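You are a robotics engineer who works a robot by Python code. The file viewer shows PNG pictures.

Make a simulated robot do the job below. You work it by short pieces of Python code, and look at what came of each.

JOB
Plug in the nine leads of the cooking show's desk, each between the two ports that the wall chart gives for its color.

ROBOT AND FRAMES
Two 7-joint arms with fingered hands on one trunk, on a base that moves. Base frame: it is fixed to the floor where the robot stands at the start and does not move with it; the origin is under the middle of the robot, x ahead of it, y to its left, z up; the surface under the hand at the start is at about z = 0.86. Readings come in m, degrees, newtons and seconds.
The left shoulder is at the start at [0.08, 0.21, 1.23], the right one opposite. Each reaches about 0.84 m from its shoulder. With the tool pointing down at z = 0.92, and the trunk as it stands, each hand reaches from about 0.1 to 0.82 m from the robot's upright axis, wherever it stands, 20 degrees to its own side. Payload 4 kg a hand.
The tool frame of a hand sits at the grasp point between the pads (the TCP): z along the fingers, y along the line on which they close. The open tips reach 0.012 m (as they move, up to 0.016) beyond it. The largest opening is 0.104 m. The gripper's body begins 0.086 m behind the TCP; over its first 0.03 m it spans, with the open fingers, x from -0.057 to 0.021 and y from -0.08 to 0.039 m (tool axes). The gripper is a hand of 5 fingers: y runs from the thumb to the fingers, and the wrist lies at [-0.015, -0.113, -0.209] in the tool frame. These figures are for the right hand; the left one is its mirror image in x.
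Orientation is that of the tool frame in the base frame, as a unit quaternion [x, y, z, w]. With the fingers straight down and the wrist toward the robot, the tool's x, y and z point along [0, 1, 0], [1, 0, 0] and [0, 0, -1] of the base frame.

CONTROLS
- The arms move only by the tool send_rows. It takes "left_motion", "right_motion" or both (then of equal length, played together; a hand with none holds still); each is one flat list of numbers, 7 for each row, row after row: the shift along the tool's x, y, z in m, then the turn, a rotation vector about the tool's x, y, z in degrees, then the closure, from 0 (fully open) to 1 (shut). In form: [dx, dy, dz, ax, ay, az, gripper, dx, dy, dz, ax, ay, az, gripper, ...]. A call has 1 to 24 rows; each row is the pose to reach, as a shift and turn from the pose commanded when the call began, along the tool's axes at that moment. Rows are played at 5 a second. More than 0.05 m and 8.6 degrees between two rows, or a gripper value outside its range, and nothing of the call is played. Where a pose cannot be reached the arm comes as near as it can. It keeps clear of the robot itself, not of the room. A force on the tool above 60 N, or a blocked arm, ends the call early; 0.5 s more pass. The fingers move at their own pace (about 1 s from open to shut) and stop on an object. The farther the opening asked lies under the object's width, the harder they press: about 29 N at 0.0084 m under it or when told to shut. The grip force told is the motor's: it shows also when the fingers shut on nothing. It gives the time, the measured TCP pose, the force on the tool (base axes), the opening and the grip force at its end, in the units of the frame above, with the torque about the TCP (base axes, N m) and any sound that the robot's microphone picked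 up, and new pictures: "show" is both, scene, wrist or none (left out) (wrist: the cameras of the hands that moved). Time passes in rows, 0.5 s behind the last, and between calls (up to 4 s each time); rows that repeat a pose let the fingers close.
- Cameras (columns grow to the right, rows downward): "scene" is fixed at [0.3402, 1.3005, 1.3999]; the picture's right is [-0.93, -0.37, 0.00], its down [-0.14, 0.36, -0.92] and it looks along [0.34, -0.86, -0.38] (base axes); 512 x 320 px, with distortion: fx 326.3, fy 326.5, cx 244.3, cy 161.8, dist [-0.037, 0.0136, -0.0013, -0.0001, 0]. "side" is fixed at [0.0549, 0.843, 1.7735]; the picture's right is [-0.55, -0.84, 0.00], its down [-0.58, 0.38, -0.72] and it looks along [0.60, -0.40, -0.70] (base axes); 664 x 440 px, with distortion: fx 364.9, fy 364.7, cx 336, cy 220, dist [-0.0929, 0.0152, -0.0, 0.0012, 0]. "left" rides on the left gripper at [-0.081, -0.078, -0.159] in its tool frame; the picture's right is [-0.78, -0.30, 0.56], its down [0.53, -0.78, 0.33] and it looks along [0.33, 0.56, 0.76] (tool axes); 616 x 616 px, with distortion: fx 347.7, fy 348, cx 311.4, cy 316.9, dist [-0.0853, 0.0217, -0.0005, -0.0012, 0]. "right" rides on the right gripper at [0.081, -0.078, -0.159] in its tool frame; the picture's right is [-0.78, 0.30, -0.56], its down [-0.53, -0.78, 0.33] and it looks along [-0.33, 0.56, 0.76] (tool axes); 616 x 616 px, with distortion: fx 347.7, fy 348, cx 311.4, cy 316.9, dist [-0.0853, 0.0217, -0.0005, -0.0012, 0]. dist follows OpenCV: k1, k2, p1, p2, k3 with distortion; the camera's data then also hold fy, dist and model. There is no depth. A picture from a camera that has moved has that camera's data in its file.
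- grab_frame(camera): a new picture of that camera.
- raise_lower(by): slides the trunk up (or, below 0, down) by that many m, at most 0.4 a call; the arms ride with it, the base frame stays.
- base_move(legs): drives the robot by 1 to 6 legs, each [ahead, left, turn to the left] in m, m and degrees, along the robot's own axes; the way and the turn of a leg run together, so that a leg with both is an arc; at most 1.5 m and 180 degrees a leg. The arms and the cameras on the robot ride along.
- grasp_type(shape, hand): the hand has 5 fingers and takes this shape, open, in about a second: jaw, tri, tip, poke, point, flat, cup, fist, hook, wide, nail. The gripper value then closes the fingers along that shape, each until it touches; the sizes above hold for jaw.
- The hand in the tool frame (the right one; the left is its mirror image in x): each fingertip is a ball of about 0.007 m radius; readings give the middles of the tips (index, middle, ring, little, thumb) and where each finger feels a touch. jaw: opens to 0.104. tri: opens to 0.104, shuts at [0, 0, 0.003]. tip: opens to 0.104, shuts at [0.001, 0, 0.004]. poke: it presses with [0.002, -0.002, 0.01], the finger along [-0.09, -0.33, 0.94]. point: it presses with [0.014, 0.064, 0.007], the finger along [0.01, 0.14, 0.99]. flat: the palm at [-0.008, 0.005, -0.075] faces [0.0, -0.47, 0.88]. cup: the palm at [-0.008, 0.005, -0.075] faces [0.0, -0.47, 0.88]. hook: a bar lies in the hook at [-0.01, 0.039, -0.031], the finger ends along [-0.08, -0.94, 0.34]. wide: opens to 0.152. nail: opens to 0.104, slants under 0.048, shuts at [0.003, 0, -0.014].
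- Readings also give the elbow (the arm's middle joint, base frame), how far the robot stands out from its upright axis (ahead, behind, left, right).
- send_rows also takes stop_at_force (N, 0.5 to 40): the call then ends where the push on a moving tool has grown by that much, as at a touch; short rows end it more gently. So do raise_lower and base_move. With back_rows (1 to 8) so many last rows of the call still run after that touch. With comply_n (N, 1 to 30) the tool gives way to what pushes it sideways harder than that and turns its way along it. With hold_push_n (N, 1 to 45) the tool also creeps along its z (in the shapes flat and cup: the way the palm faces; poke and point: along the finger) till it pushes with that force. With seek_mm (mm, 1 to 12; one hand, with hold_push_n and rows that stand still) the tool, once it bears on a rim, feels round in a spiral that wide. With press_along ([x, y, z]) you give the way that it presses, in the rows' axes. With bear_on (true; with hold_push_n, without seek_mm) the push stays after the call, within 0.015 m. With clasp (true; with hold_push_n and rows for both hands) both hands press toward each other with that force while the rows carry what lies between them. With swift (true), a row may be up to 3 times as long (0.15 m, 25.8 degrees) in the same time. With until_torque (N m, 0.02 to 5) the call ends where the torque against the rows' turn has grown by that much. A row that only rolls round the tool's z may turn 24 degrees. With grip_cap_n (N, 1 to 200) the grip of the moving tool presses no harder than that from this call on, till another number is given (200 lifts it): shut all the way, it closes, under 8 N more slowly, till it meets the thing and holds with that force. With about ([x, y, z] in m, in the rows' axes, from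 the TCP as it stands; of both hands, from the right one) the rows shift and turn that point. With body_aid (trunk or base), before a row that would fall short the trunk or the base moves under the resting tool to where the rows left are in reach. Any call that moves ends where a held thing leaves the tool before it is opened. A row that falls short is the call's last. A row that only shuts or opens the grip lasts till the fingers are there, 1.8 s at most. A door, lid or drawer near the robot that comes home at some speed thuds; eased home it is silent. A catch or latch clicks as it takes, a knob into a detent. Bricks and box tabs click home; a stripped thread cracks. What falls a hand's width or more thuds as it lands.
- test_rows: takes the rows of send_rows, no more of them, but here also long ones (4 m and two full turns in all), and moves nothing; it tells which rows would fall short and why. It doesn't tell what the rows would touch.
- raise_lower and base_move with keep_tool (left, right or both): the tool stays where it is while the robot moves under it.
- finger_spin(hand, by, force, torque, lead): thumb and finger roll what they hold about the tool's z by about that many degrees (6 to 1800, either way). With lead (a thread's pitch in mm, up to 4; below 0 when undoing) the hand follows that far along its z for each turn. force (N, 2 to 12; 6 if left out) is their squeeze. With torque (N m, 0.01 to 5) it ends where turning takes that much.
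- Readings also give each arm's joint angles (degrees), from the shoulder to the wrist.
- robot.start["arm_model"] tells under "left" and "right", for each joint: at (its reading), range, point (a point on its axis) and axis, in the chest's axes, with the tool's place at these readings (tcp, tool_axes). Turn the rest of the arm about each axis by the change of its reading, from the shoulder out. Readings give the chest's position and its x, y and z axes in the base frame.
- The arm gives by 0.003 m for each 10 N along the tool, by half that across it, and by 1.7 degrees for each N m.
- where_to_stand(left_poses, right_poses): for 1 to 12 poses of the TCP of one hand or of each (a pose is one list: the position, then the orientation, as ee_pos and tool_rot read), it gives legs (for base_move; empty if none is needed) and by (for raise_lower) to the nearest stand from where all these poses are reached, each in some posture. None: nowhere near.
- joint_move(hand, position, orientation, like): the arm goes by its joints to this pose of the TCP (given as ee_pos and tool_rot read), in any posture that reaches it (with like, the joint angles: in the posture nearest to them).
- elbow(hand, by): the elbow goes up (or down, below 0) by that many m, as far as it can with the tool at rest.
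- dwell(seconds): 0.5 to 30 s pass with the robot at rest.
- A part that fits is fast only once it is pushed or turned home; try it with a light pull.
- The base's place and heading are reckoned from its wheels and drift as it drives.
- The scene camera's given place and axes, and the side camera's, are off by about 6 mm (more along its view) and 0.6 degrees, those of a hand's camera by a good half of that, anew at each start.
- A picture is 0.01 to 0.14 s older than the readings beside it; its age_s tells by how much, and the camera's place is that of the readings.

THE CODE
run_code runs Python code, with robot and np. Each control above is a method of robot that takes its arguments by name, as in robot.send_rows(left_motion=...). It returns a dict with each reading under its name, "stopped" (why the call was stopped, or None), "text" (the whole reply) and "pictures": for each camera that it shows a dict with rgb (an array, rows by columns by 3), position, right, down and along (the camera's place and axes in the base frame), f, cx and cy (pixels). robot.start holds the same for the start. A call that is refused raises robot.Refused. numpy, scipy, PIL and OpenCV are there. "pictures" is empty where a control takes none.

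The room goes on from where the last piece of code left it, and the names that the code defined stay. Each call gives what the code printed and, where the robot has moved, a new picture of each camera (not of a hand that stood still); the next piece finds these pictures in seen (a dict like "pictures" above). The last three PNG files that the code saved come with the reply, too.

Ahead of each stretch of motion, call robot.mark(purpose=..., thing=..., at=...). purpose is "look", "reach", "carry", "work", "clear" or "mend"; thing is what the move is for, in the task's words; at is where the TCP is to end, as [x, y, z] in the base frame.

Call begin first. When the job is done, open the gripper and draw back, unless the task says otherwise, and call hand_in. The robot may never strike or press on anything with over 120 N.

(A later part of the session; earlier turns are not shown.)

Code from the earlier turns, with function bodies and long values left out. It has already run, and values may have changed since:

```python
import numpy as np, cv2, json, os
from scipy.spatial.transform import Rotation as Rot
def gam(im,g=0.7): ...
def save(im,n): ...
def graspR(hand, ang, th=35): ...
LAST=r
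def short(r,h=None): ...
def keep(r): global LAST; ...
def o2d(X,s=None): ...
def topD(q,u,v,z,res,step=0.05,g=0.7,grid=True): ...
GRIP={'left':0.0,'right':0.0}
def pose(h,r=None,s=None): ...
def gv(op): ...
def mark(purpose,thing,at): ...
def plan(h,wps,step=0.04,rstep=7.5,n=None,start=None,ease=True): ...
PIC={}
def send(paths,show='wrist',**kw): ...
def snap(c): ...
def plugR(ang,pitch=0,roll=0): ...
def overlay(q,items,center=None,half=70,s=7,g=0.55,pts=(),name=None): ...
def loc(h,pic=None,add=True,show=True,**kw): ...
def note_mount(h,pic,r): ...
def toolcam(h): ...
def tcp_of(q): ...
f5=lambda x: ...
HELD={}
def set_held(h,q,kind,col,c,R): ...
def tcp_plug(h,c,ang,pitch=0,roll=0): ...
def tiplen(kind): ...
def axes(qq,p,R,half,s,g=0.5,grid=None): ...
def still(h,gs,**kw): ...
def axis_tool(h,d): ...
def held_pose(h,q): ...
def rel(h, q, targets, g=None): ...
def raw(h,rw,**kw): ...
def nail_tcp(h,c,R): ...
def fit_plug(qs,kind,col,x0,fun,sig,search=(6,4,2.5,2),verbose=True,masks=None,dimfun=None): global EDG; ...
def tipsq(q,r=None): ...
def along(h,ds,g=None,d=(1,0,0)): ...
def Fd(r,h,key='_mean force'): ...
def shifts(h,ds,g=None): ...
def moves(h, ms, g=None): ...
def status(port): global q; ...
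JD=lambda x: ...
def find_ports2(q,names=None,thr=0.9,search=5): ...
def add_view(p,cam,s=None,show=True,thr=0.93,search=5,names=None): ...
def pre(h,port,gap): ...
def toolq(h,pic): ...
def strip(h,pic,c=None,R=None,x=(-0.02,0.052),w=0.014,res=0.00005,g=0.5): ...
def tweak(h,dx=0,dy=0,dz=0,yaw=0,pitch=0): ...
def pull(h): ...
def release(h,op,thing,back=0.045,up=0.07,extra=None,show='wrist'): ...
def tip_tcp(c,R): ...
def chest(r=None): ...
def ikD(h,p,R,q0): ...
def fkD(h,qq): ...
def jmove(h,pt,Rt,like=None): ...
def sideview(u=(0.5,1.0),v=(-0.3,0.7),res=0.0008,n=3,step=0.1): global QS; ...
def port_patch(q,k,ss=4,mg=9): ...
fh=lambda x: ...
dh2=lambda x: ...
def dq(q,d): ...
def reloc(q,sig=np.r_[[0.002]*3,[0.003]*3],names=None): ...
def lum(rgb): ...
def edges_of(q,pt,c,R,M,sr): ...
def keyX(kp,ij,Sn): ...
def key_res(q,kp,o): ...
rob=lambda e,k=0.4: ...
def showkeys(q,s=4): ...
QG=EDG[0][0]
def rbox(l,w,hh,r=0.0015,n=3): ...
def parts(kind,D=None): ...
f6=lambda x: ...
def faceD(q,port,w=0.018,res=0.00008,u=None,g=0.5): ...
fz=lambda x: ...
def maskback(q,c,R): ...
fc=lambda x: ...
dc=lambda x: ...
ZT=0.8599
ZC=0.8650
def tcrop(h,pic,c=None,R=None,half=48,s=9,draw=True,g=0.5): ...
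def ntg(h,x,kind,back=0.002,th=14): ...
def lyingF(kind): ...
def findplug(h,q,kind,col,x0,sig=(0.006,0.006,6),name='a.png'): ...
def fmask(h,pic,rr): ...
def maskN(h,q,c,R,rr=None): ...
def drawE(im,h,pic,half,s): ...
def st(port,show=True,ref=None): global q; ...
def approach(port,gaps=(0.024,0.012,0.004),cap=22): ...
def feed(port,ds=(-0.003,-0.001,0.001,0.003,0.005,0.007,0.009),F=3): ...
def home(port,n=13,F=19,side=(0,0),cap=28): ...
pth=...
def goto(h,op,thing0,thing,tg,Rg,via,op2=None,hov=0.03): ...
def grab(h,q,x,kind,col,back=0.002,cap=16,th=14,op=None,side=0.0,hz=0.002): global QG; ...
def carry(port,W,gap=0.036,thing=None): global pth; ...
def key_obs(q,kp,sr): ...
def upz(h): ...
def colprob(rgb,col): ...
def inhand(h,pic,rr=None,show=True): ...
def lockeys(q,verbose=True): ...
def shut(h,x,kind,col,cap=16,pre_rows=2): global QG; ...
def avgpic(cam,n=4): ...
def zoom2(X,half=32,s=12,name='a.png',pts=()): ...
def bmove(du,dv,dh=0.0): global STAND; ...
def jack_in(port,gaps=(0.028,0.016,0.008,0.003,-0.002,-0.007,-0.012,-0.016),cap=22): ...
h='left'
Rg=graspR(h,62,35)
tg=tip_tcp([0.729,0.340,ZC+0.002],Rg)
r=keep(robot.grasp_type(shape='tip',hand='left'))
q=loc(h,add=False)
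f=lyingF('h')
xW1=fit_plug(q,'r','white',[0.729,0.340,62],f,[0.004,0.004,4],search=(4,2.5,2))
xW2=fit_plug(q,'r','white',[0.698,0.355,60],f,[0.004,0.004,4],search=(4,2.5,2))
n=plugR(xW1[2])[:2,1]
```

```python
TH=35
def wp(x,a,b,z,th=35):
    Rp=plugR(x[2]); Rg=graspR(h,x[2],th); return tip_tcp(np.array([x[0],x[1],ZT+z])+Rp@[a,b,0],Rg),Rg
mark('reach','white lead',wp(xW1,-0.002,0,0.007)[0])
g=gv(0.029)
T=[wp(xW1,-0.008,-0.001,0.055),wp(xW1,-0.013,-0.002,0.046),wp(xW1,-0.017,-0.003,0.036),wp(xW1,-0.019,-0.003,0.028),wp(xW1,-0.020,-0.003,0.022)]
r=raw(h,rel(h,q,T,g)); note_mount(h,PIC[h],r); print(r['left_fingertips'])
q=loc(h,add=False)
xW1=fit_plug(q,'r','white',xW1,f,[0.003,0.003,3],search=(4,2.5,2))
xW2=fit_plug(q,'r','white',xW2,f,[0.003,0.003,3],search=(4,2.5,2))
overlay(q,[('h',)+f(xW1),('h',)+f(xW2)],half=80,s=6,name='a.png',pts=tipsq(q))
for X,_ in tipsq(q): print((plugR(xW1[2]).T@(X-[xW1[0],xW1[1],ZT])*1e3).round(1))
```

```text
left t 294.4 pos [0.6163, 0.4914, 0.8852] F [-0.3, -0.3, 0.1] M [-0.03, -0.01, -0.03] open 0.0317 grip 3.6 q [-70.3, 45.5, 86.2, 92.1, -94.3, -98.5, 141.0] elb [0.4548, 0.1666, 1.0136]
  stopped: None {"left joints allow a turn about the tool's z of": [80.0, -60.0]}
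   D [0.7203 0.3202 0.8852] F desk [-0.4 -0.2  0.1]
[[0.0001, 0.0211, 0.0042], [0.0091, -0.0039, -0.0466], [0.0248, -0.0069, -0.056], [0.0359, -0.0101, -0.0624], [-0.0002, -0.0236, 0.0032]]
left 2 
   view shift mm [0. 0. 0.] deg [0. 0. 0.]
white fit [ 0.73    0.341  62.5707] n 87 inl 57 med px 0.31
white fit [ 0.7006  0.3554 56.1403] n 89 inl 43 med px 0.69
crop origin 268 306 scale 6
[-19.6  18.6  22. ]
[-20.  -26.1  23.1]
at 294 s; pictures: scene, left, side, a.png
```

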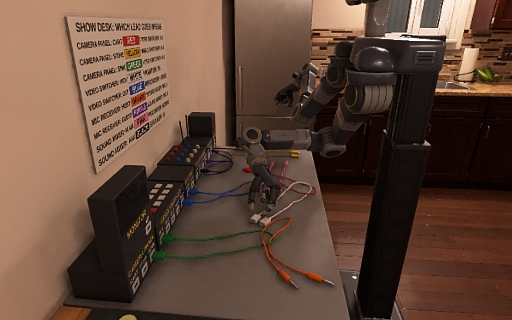

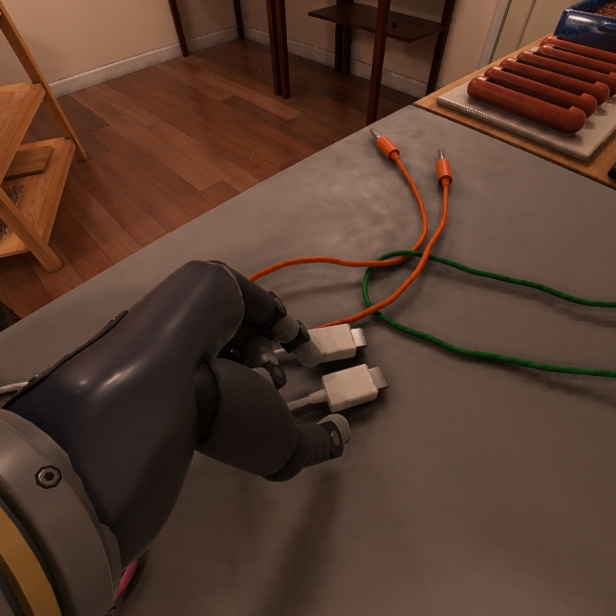

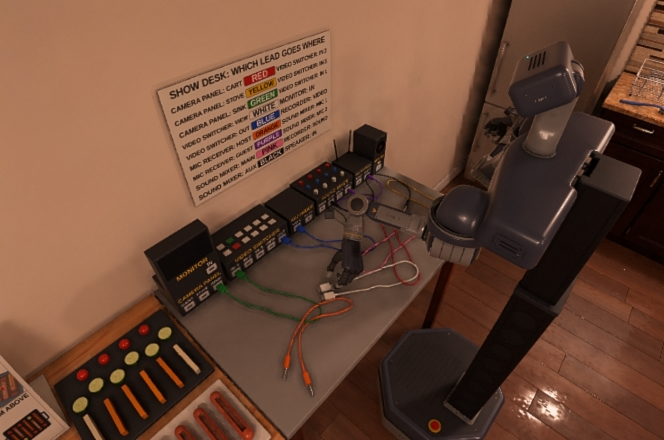

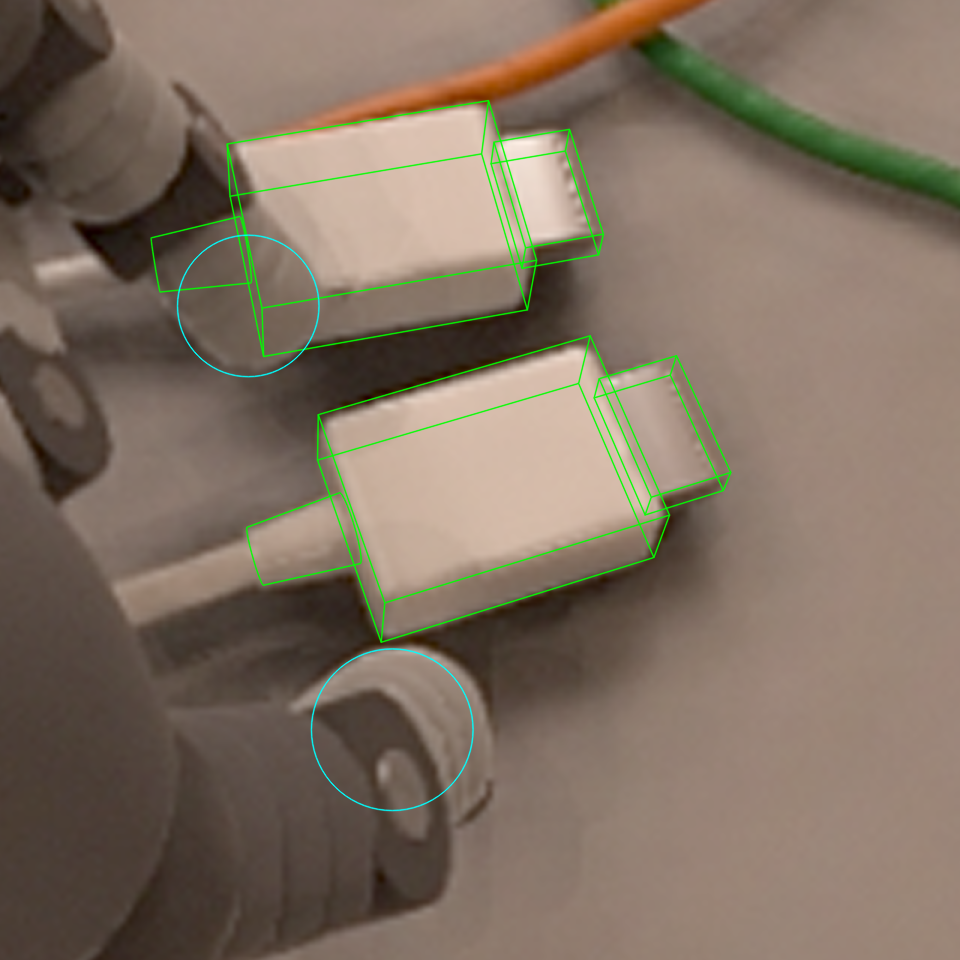

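```python
T=[wp(xW1,-0.020,-0.003,0.014),wp(xW1,-0.0195,-0.003,0.0085),wp(xW1,-0.015,-0.001,0.008),wp(xW1,-0.009,0.0005,0.008),wp(xW1,-0.003,0.0005,0.008)]
r=raw(h,rel(h,q,T,g),stop_at_force=5); note_mount(h,PIC[h],r); print(r['left_fingertips'])
q=loc(h,add=False)
xW1=fit_plug(q,'r','white',xW1,f,[0.003,0.003,3],search=(4,2.5,2),masks=[fmask(h,q,LAST)])
overlay(q,[('h',)+f(xW1)],half=80,s=6,name='a.png',pts=tipsq(q))
for X,_ in tipsq(q): print((plugR(xW1[2]).T@(X-[xW1[0],xW1[1],ZT])*1e3).round(1))
```

```text
left t 296.0 pos [0.6146, 0.4976, 0.8719] F [1.1, 0.5, 3.4] M [0.0, -0.02, 0.01] open 0.0286 grip 0.1 q [-70.1, 43.7, 87.1, 90.5, -92.8, -97.6, 142.8] elb [0.4501, 0.1735, 1.0082]
  stopped: stopped in row 5 (left hand): the force on the tool changed by as much as was asked; the commanded pose now lies on the row's line, as far along as the tool got {'left_touch': [[0.0052, 0.0218, 0.0112], None, None, None, [0.0051, -0.0239, 0.0117]], "left joints allow a turn about the tool's z of": [80.0, -60.0], 'stopped in row 5 (left hand)': "the force on the tool changed by as much as was asked; the commanded pose now lies on the row's line, as far along as the tool got"}
   D [0.7203 0.3267 0.8719] F desk [1.2 0.2 3.4]
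[[0.0006, 0.0199, 0.0043], [0.0091, -0.0039, -0.0466], [0.025, -0.0075, -0.0548], [0.0357, -0.0083, -0.0622], [-0.0017, -0.0218, 0.0028]]
left 2 
   view shift mm [0. 0. 0.] deg [0. 0. 0.]
white fit [ 0.7297  0.3409 62.391 ] n 79 inl 66 med px 0.19
crop origin 263 304 scale 6
[-14.9  20.5   8. ]
[-13.6 -21.2  10.4]
at 296 s; pictures: scene, left, side, a.png
```

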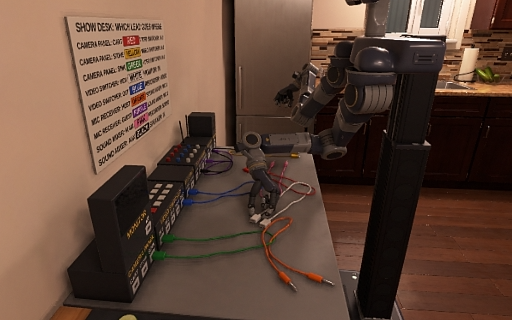

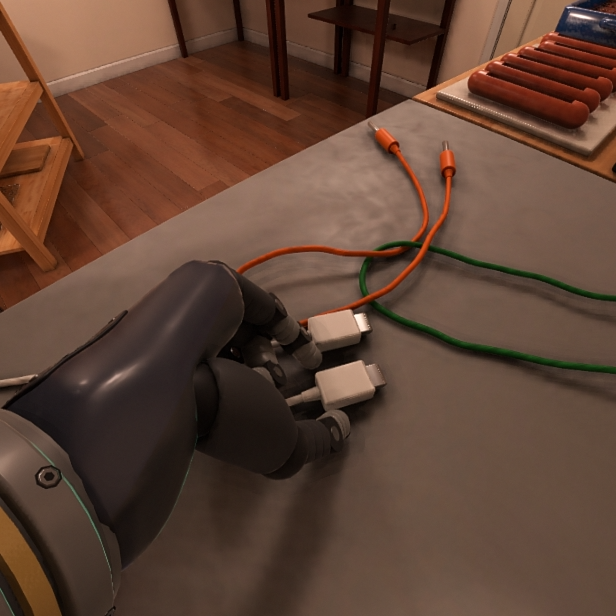

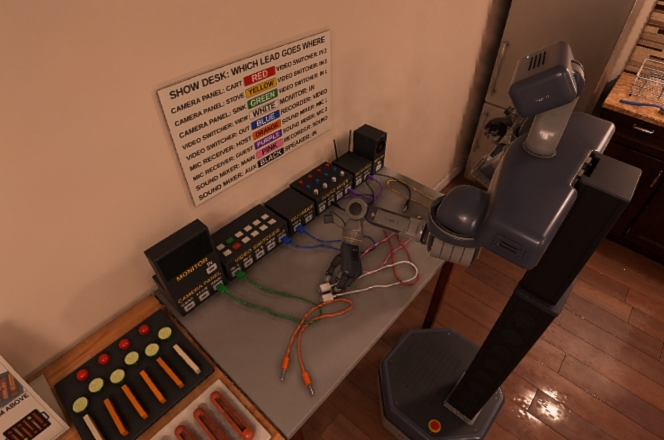

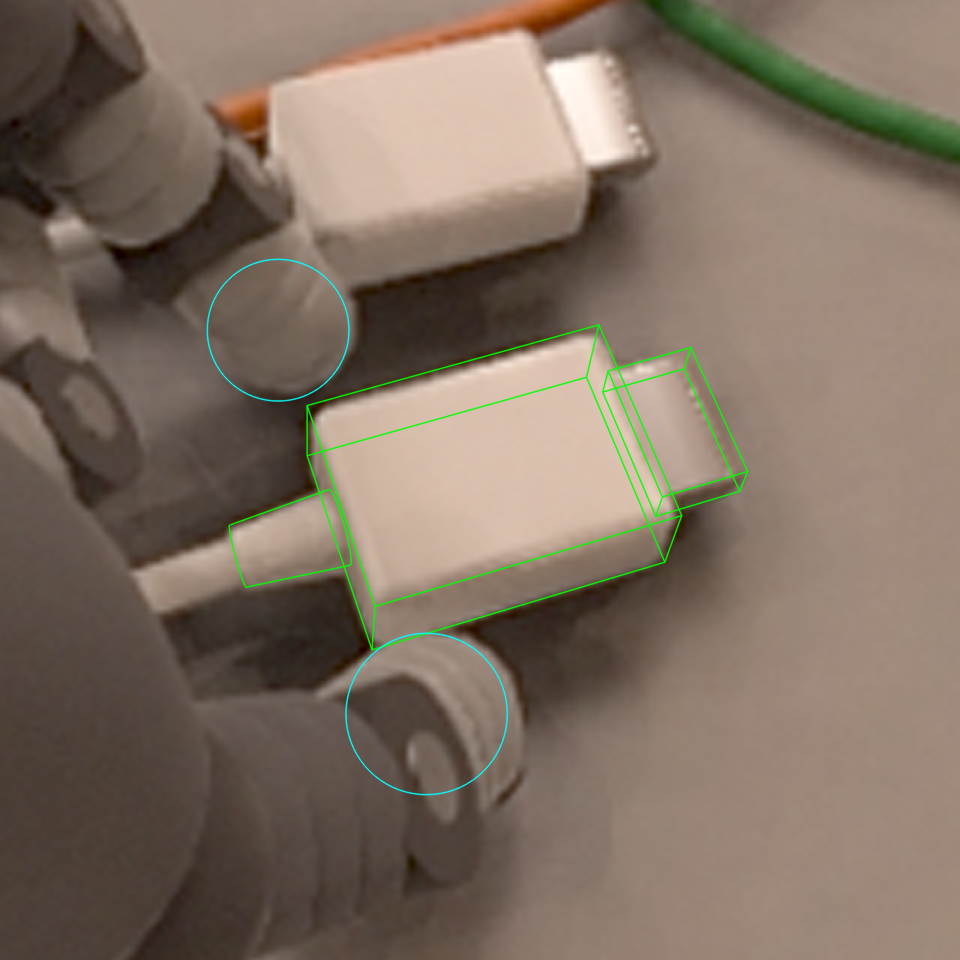

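```python
d=plugR(xW1[2])[:,0]; n=plugR(xW1[2])[:,1]
r=raw(h,shifts(h,[d*0.003+[0,0,0.0018],d*0.008+[0,0,0.0018],d*0.0125+[0,0,0.0015]],g))
def shut_tip(h,x,col,F=7,cap=20,kind='h'):
    global QG
    g=GRIP[h]
    r=still(h,[g,g,g,1,1,1],hold_push_n=F,press_along=axis_tool(h,[0,0,-1]),grip_cap_n=cap); note_mount(h,PIC[h],r)
    q=loc(h,add=False); q=lockeys(q); QG=q
    f=lyingF(kind); c,R=f(x)
    x2=fit_plug(q,'r',col,x,f,[0.002,0.002,3],search=(4,2.5,2),masks=[fmask(h,q,LAST)])
    c,R=f(x2); set_held(h,q,kind,col,c,R); overlay(q,[('h',c,R)],half=60,s=8,name='a.png',pts=tipsq(q))
    for X,_ in tipsq(q): print((R.T@(X-c)*1e3).round(1))
    return q,x2
q,xW1=shut_tip(h,xW1,'white')
```

```text
left t 297.2 pos [0.6174, 0.5094, 0.8732] F [-0.2, -0.9, 1.5] M [0.01, -0.06, -0.01] open 0.0299 grip 0.0 q [-67.6, 43.6, 86.2, 90.3, -92.6, -96.6, 141.2] elb [0.4587, 0.1814, 1.01]
  stopped: None {'left_touch': [None, None, None, None, [0.0074, -0.0236, 0.0106]], "left joints allow a turn about the tool's z of": [90.0, -70.0]}
   D [0.7261 0.3373 0.8732] F desk [-0.4 -0.8  1.5]
left t 299.0 pos [0.6174, 0.5105, 0.872] F [-0.2, 0.2, 5.8] M [0.01, 0.03, -0.01] open 0.0153 grip 20.0 q [-67.6, 43.3, 86.2, 89.9, -92.7, -96.6, 141.6] elb [0.4614, 0.1806, 1.0057]
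  stopped: None {'left_mean force': [-0.55, -0.5, 5.73], 'left_touch': [[0.0015, 0.0105, 0.006], None, None, None, [0.0004, -0.0131, 0.005]], 'right_mean force': [0.06, 0.09, 0.1], "left joints allow a turn about the tool's z of": [90.0, -70.0]}
   D [0.7264 0.3384 0.872 ] tips [0.0001, 0.0136, 0.0039] [-0.0011, -0.0176, 0.0028]
left 2 
   view shift mm [0. 0. 0.] deg [0. 0. 0.]
white fit [ 0.7297  0.3423 63.6266] n 86 inl 49 med px 0.5
in hand: centre [ 0.  -0.9  8.6] skew yaw,pitch(-up),roll [ 0.9  0.2 -0.4]
crop origin 264 330 scale 8
[-2.6 14.5  3.9]
[ -2.7 -16.7   5.3]
at 299 s; pictures: scene, left, side, a.png
```

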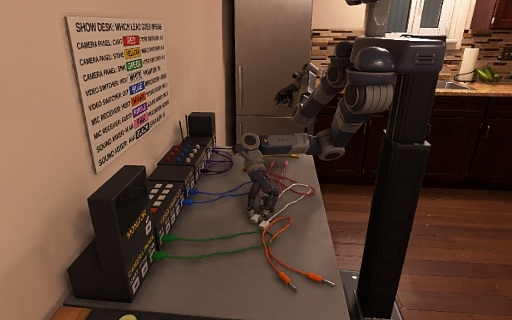

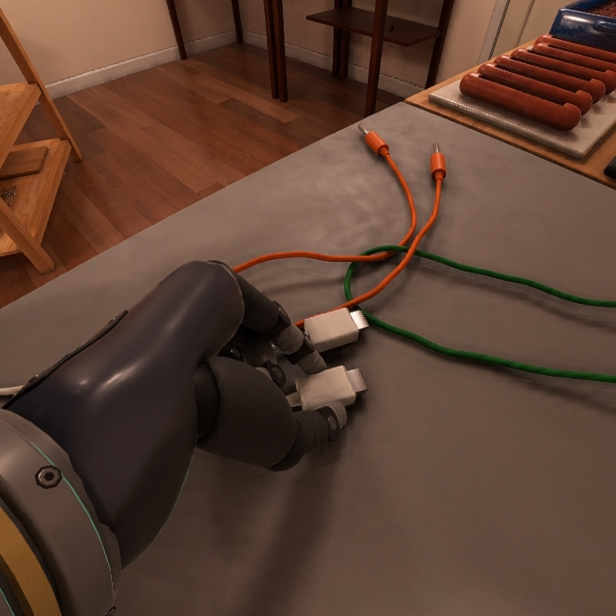

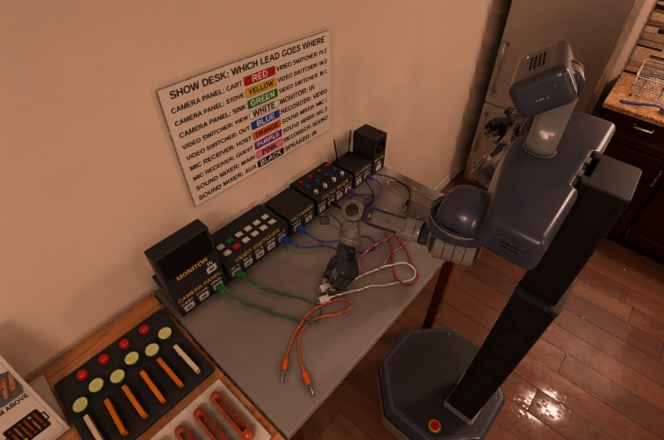

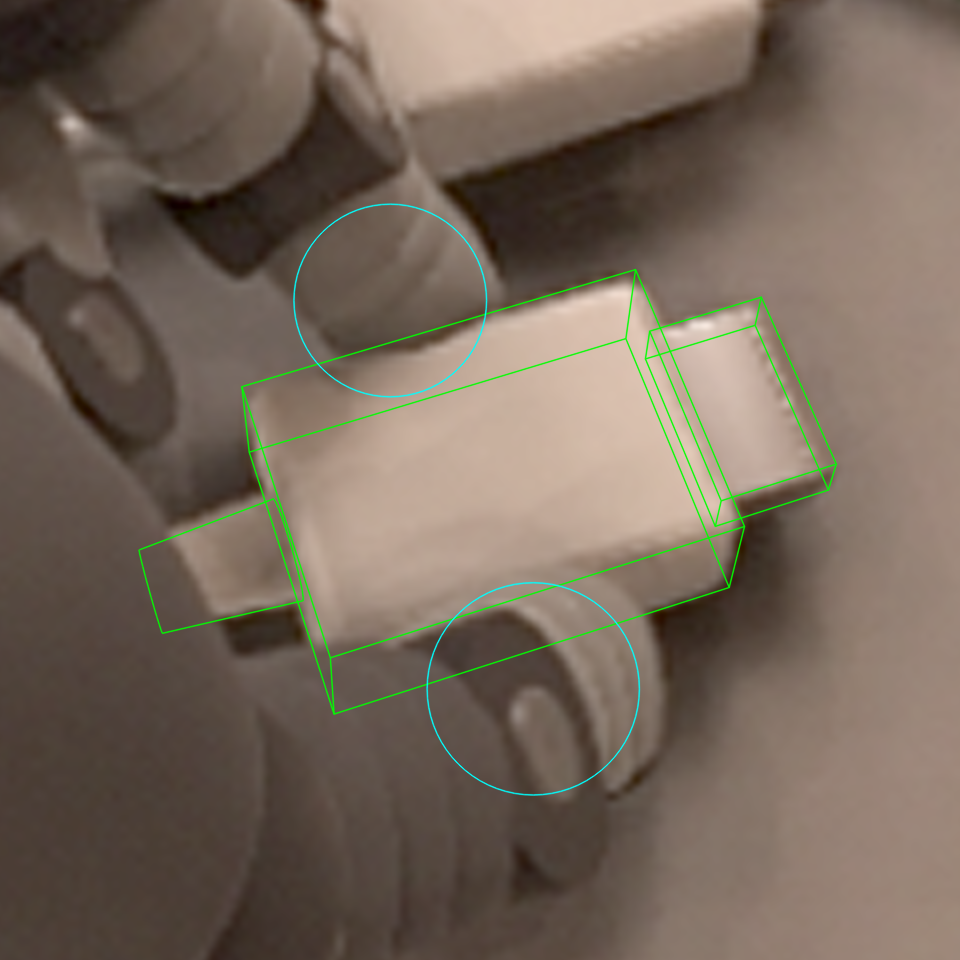

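```python
c,Rp=held_pose(h,q); print(c)
H0={k:(v.copy() if hasattr(v,'copy') else v) for k,v in HELD[h].items()}
def stt(port,show=True,ref=None):
    global q
    q=loc(h,add=False,show=show); q=lockeys(q,show); c,Rp=held_pose(h,q)
    print('  depth,v,z',((c-pre(h,port,0))*1e3).round(1),'ypr',Rot.from_matrix(Rp).as_euler('ZYX',degrees=True).round(1),'F,M',Fd(LAST,h),'heard',LAST.get('heard'),'tips',LAST[h+'_fingertips'][0],LAST[h+'_fingertips'][4])
    ims=[tcrop2(p_) for p_ in ([ref] if ref is not None else [])+[PIC[h]]]
    save(np.hstack(ims),'a.png')
def tcrop2(pic,c=None,R=None,draw=True,half=48,s=8,g=0.6):
    import io,contextlib
    H=HELD[h]; c=H['c'] if c is None else c; R=H['R'] if R is None else R
    with contextlib.redirect_stdout(io.StringIO()):
        return overlay(toolq(h,pic),[(H['kind'],c,R)] if draw else [],center=np.array([-0.002 if h=='left' else 0.002,-0.001,0.010]),half=half,s=s,g=g)
def carry2(port,W,gap=0.045,thing=None,cap=24):
    global pth
    cp=pre(h,port,gap); st0=tcp_of(q)
    pth=plan(h,[tcp_plug(h,np.array(w[0],float),*w[1:])+(1,) for w in W+[(cp+[-0.012,0,0.005],0),(cp,0)]],start=st0)
    mark('carry',thing or '%s lead, plug to %s'%(HELD[h]['col'],port),pth[-1][0])
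    p0,R0=pose(h)
    pth=[(p_+(p0-st0[0]),R_,g_) for p_,R_,g_ in pth]
    r=send({h:pth},grip_cap_n=cap); note_mount(h,PIC[h],r); stt(port,ref=QG); save(sideview(),'b.png'); return r
r=carry2('VIEW',[(c+[0.001,0,0.010],63),(c+[0.02,0.002,0.028],56),((0.82,0.345,0.898),22)])
```

```text
[0.7297 0.3423 0.865 ]
left t 301.5 pos [0.7737, 0.5612, 0.8888] F [-0.5, -0.3, 0.2] M [0.02, -0.01, 0.03] open 0.0151 grip 11.2 q [-59.1, 33.2, 78.1, 96.6, -58.1, -58.6, 82.2] elb [0.4523, 0.228, 0.9706]
  stopped: None {'left_touch': [[-0.002, 0.0098, 0.0043], None, None, None, [-0.0021, -0.0115, 0.0035]], "left joints allow a turn about the tool's z of": [120.0, -200.0]}
   D [0.8905 0.3468 0.8888] err mm [ 0.4  0.6 -1.2] deg [-0.  -0.1  0.3] rows 10
left 2 CART(1.4,0.2|0.98) STOVE(1.5,0.2|0.99) IN2(1.6,0.4|0.98) IN3(2.0,1.1|0.98) VIEW(2.0,1.1|0.98) MON(2.1,0.2|0.97)
   view shift mm [-0.8  1.  -0. ] deg [-0.01 -0.02 -0.12]
   keys n 999 med 0.15 shift mm [ 1.  -0.3  0.5] [-0.07 -0.05 -0.05] size [ 1.44 -0.05]
  depth,v,z [-43.8   0.2  -1.9] ypr [ 0.3 -0.1 -0.1] F,M (array([-0.56, -0.16,  0.2 ]), array([ 0.017, -0.015,  0.03 ])) heard None tips [-0.0006, 0.0142, 0.004] [-0.0021, -0.0156, 0.0035]
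at 302 s; pictures: scene, left, side, a.png, b.png
```

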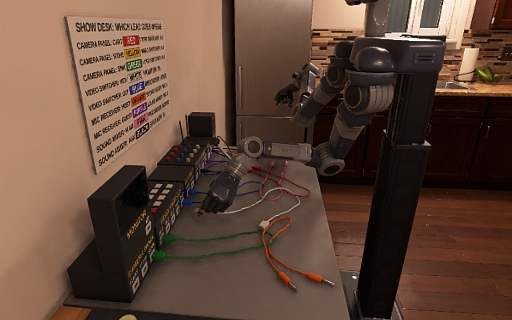

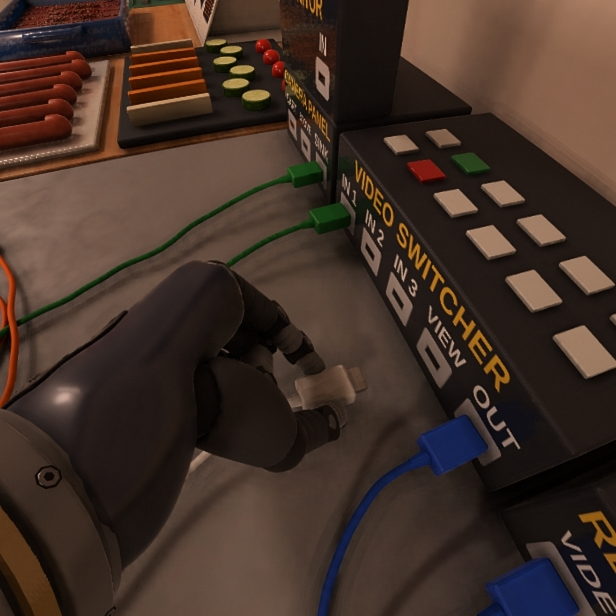

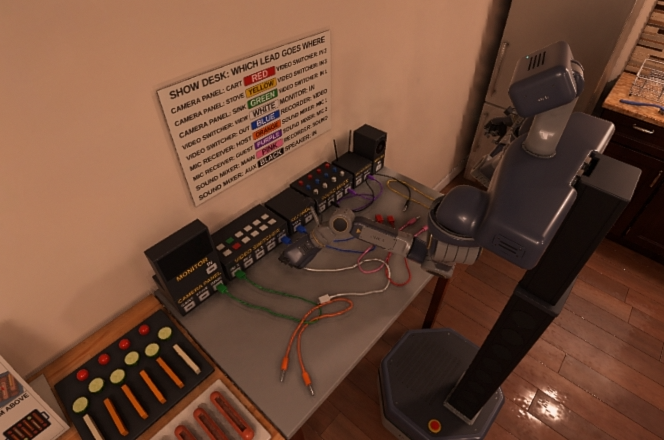

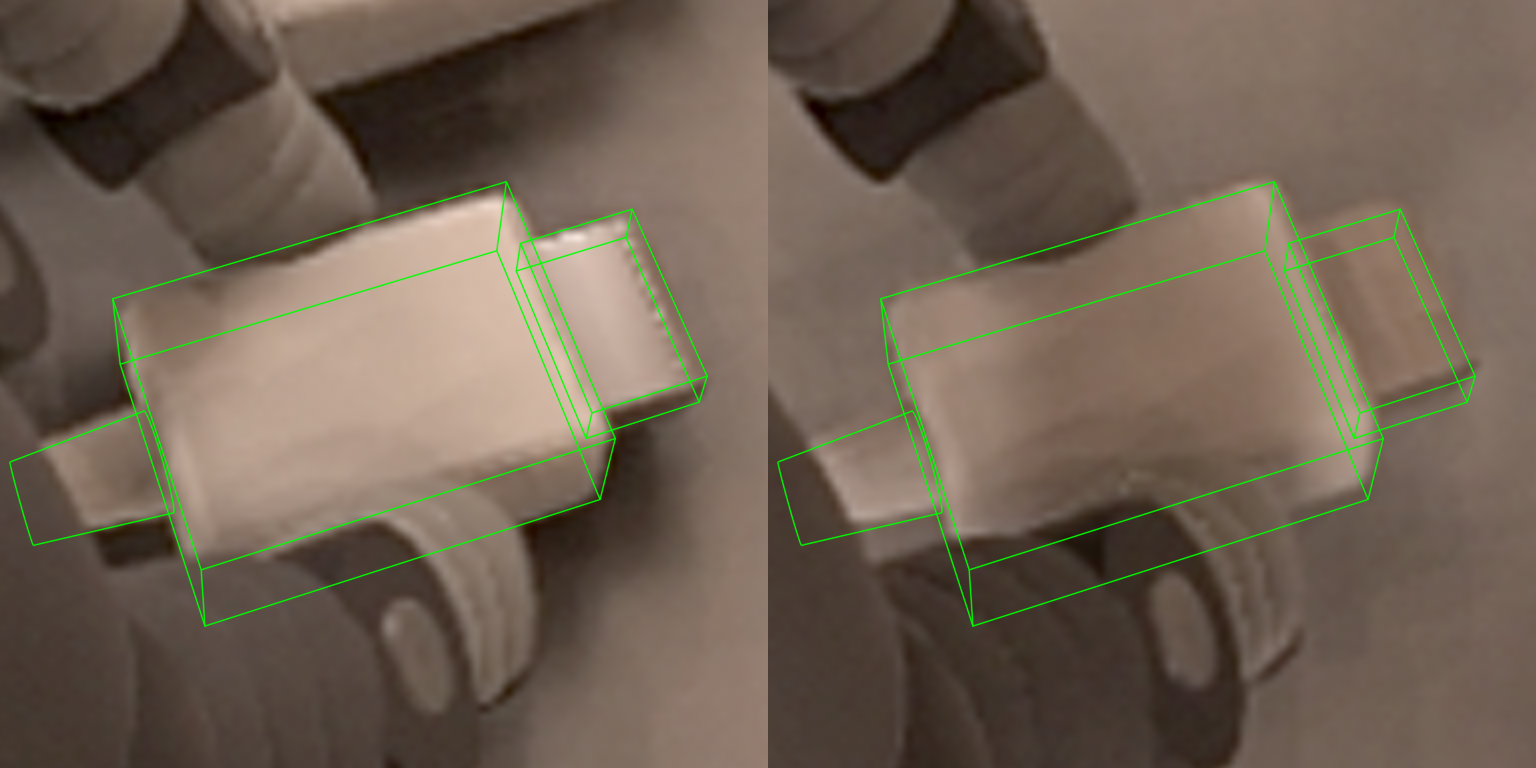

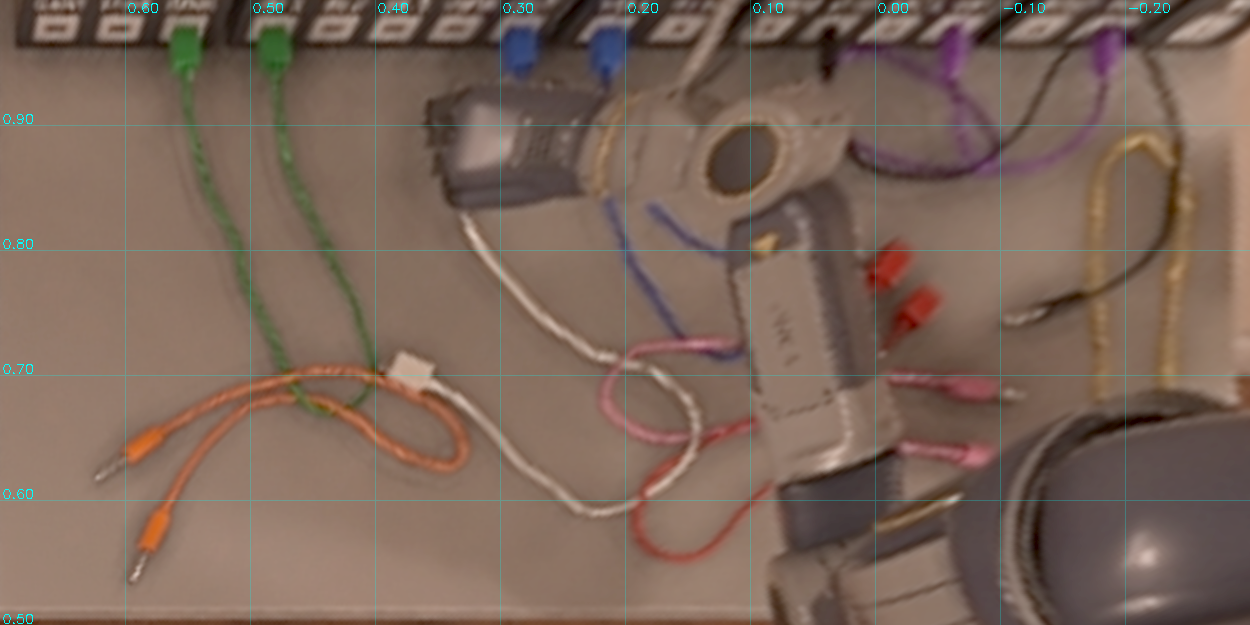

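```python
def avgh(h,n=8):
    S=[robot.grab_frame(camera=h)['pictures'][h] for i in range(n)]; a=dict(S[-1]); a['rgb']=np.mean([s['rgb'] for s in S],0).round().astype(np.uint8); PIC[h]=a; return a
a=avgh(h)
def enh(im):
    im=im.astype(float); lo,hi=np.percentile(im,2),np.percentile(im,99.7); return np.clip((im-lo)/(hi-lo)*255,0,255).astype(np.uint8)
A=enh(tcrop2(QG,draw=False,half=44,s=9)); B=enh(tcrop2(a,draw=False,half=44,s=9))
for im in (A,B):
    for k in range(0,792,50): 
        for j in range(0,792,50): cv2.circle(im,(k,j),1,(0,255,255),-1)
save(np.hstack([A,B]),'a.png')
tweak(h,dx=0.00025,dy=0.0007,dz=0.0003)
save(np.hstack([tcrop2(QG,H0['c'],H0['R'],half=44,s=9),tcrop2(a,half=44,s=9)]),'b.png')
r=keep(robot.dwell(seconds=0.5)) if False else None
print(LAST['left_touch'],LAST['left_grip_force'])
```

```text
[[-0.002, 0.0098, 0.0043], None, None, None, [-0.0021, -0.0115, 0.0035]] 11.2
at 302 s; pictures: a.png, b.png
```

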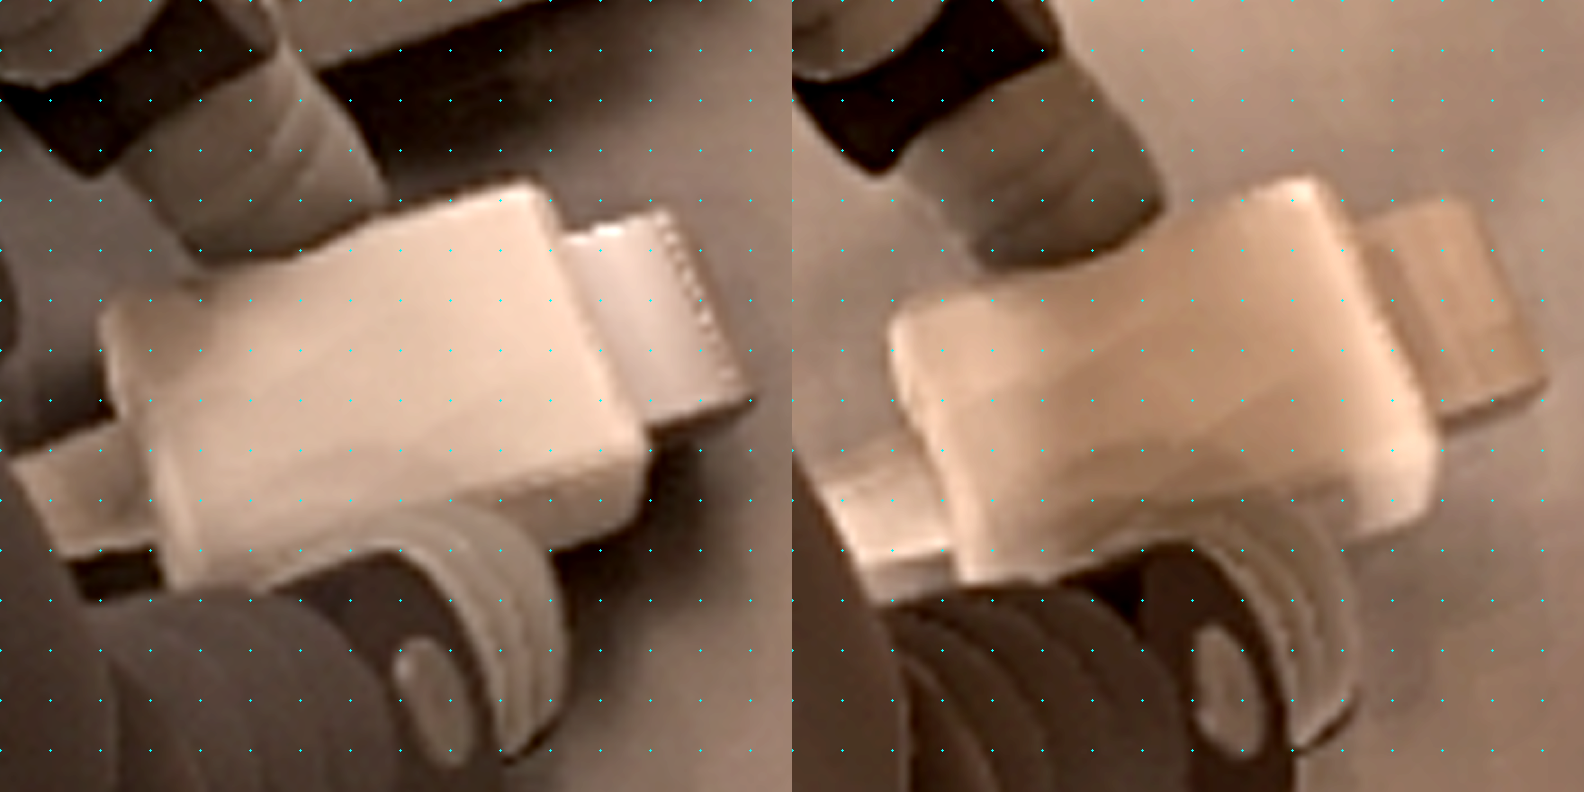

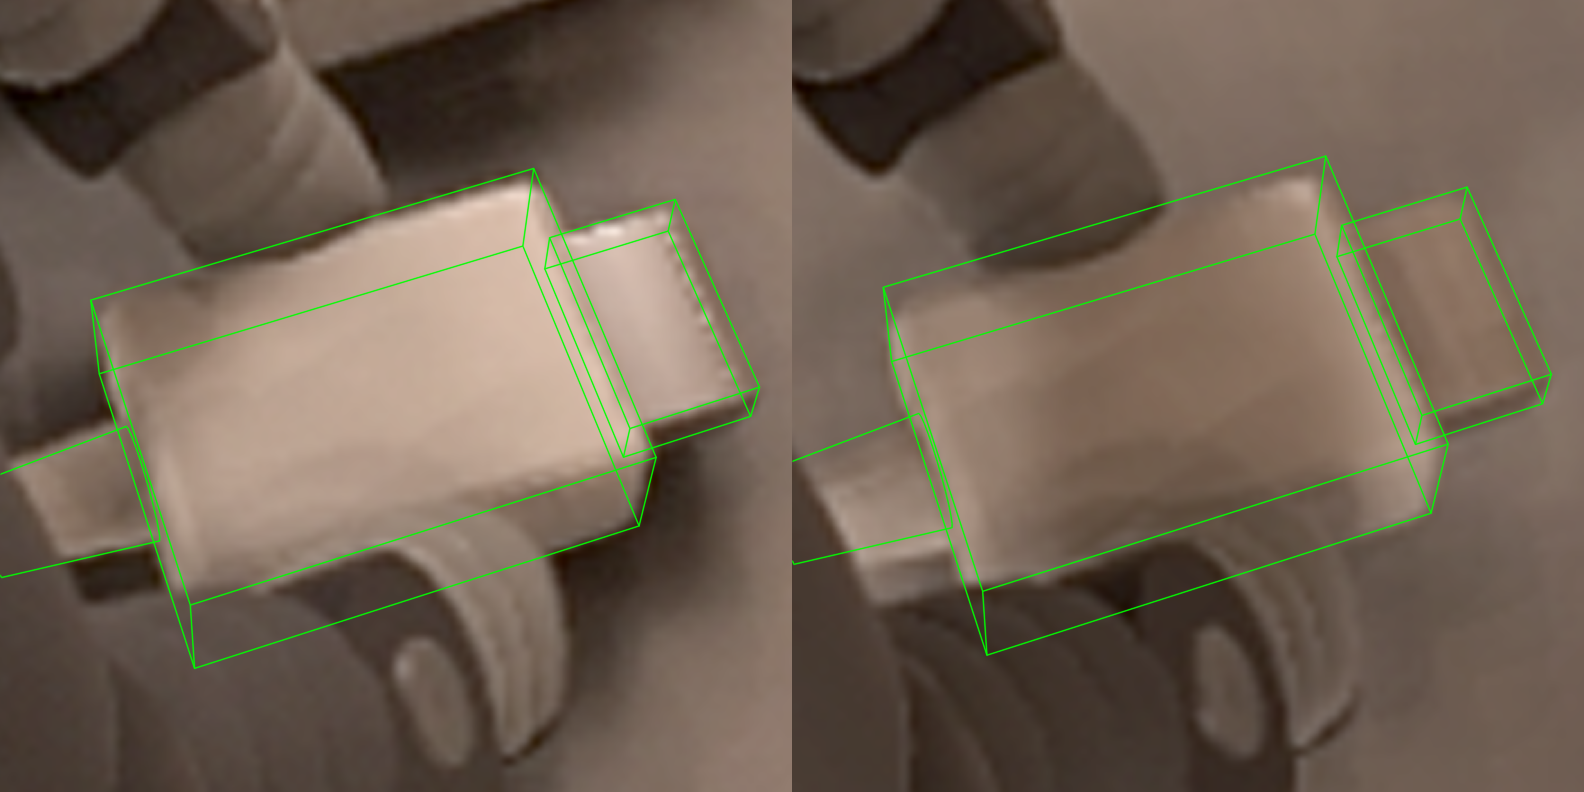

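```python
HELD[h]={k:(v.copy() if hasattr(v,'copy') else v) for k,v in H0.items()}
tweak(h,dy=0.0001,yaw=1.3,pitch=0.3)
save(np.hstack([tcrop2(QG,H0['c'],H0['R'],half=44,s=9),tcrop2(PIC[h],half=44,s=9)]),'b.png')
stt('VIEW')
def approach2(port,gaps=(0.028,0.014,0.004)):
    T=[tcp_plug(h,pre(h,port,gp),0) for gp in gaps]
    mark('work','%s lead, plug into %s'%(HELD[h]['col'],port),tcp_plug(h,pre(h,port,-0.009),0)[0])
    r=raw(h,rel(h,q,T)); note_mount(h,PIC[h],r); print(r.get(h+'_touch')); avgh(h); stt(port,ref=QG)
approach2('VIEW')
```

```text
left 2 CART(1.5,0.3|0.98) STOVE(1.6,0.4|0.98) IN2(2.1,1.2|0.98) IN3(2.1,1.3|0.98) VIEW(2.1,1.3|0.98) MON(2.2,0.6|0.97)
   view shift mm [-1.   1.2  0.5] deg [-0.06 -0.02 -0.1 ]
   keys n 991 med 0.14 shift mm [ 0.9 -0.3  0.5] [-0.05 -0.04 -0.05] size [ 1.43 -0.07]
  depth,v,z [-44.4   0.7  -1.3] ypr [ 1.7 -0.5 -0.2] F,M (array([-0.56, -0.16,  0.2 ]), array([ 0.017, -0.015,  0.03 ])) heard None tips [-0.0006, 0.0142, 0.004] [-0.0021, -0.0156, 0.0035]
left t 302.8 pos [0.8134, 0.5702, 0.8894] F [0.6, 0.1, -0.6] M [0.02, 0.01, 0.01] open 0.0164 grip 10.6 q [-49.8, 38.3, 72.4, 88.6, -60.4, -55.5, 80.4] elb [0.4876, 0.2352, 0.9857]
  stopped: None {'left_touch': [[-0.0013, 0.0103, 0.0044], None, None, None, [-0.0008, -0.01, 0.0028]], "left joints allow a turn about the tool's z of": [60.0, -170.0]}
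   D [0.9311 0.3452 0.8894] F desk [ 0.6 -0.1 -0.6]
[[-0.0013, 0.0103, 0.0044], None, None, None, [-0.0008, -0.01, 0.0028]]
left 2 CART(1.2,0.3|0.97) STOVE(1.2,0.0|0.97) IN2(1.4,-0.4|0.98) IN3(1.5,-0.5|0.98) VIEW(2.0,0.1|0.95) MON(1.5,-0.3|0.96)
   view shift mm [-0.7  0.  -1.2] deg [ 0.17 -0.09 -0.03]
   keys n 1228 med 0.14 shift mm [ 0.7 -0.1  0.8] [-0.09 -0.03 -0.1 ] size [ 0.74 -0.01]
  depth,v,z [-4.4 -0.7 -0.4] ypr [-0.  -0.2  0.1] F,M (array([ 0.61, -0.06, -0.6 ]), array([0.022, 0.004, 0.01 ])) heard None tips [-0.0001, 0.0135, 0.0039] [-0.0021, -0.0167, 0.0032]
at 303 s; pictures: scene, left, side, b.png, a.png
```

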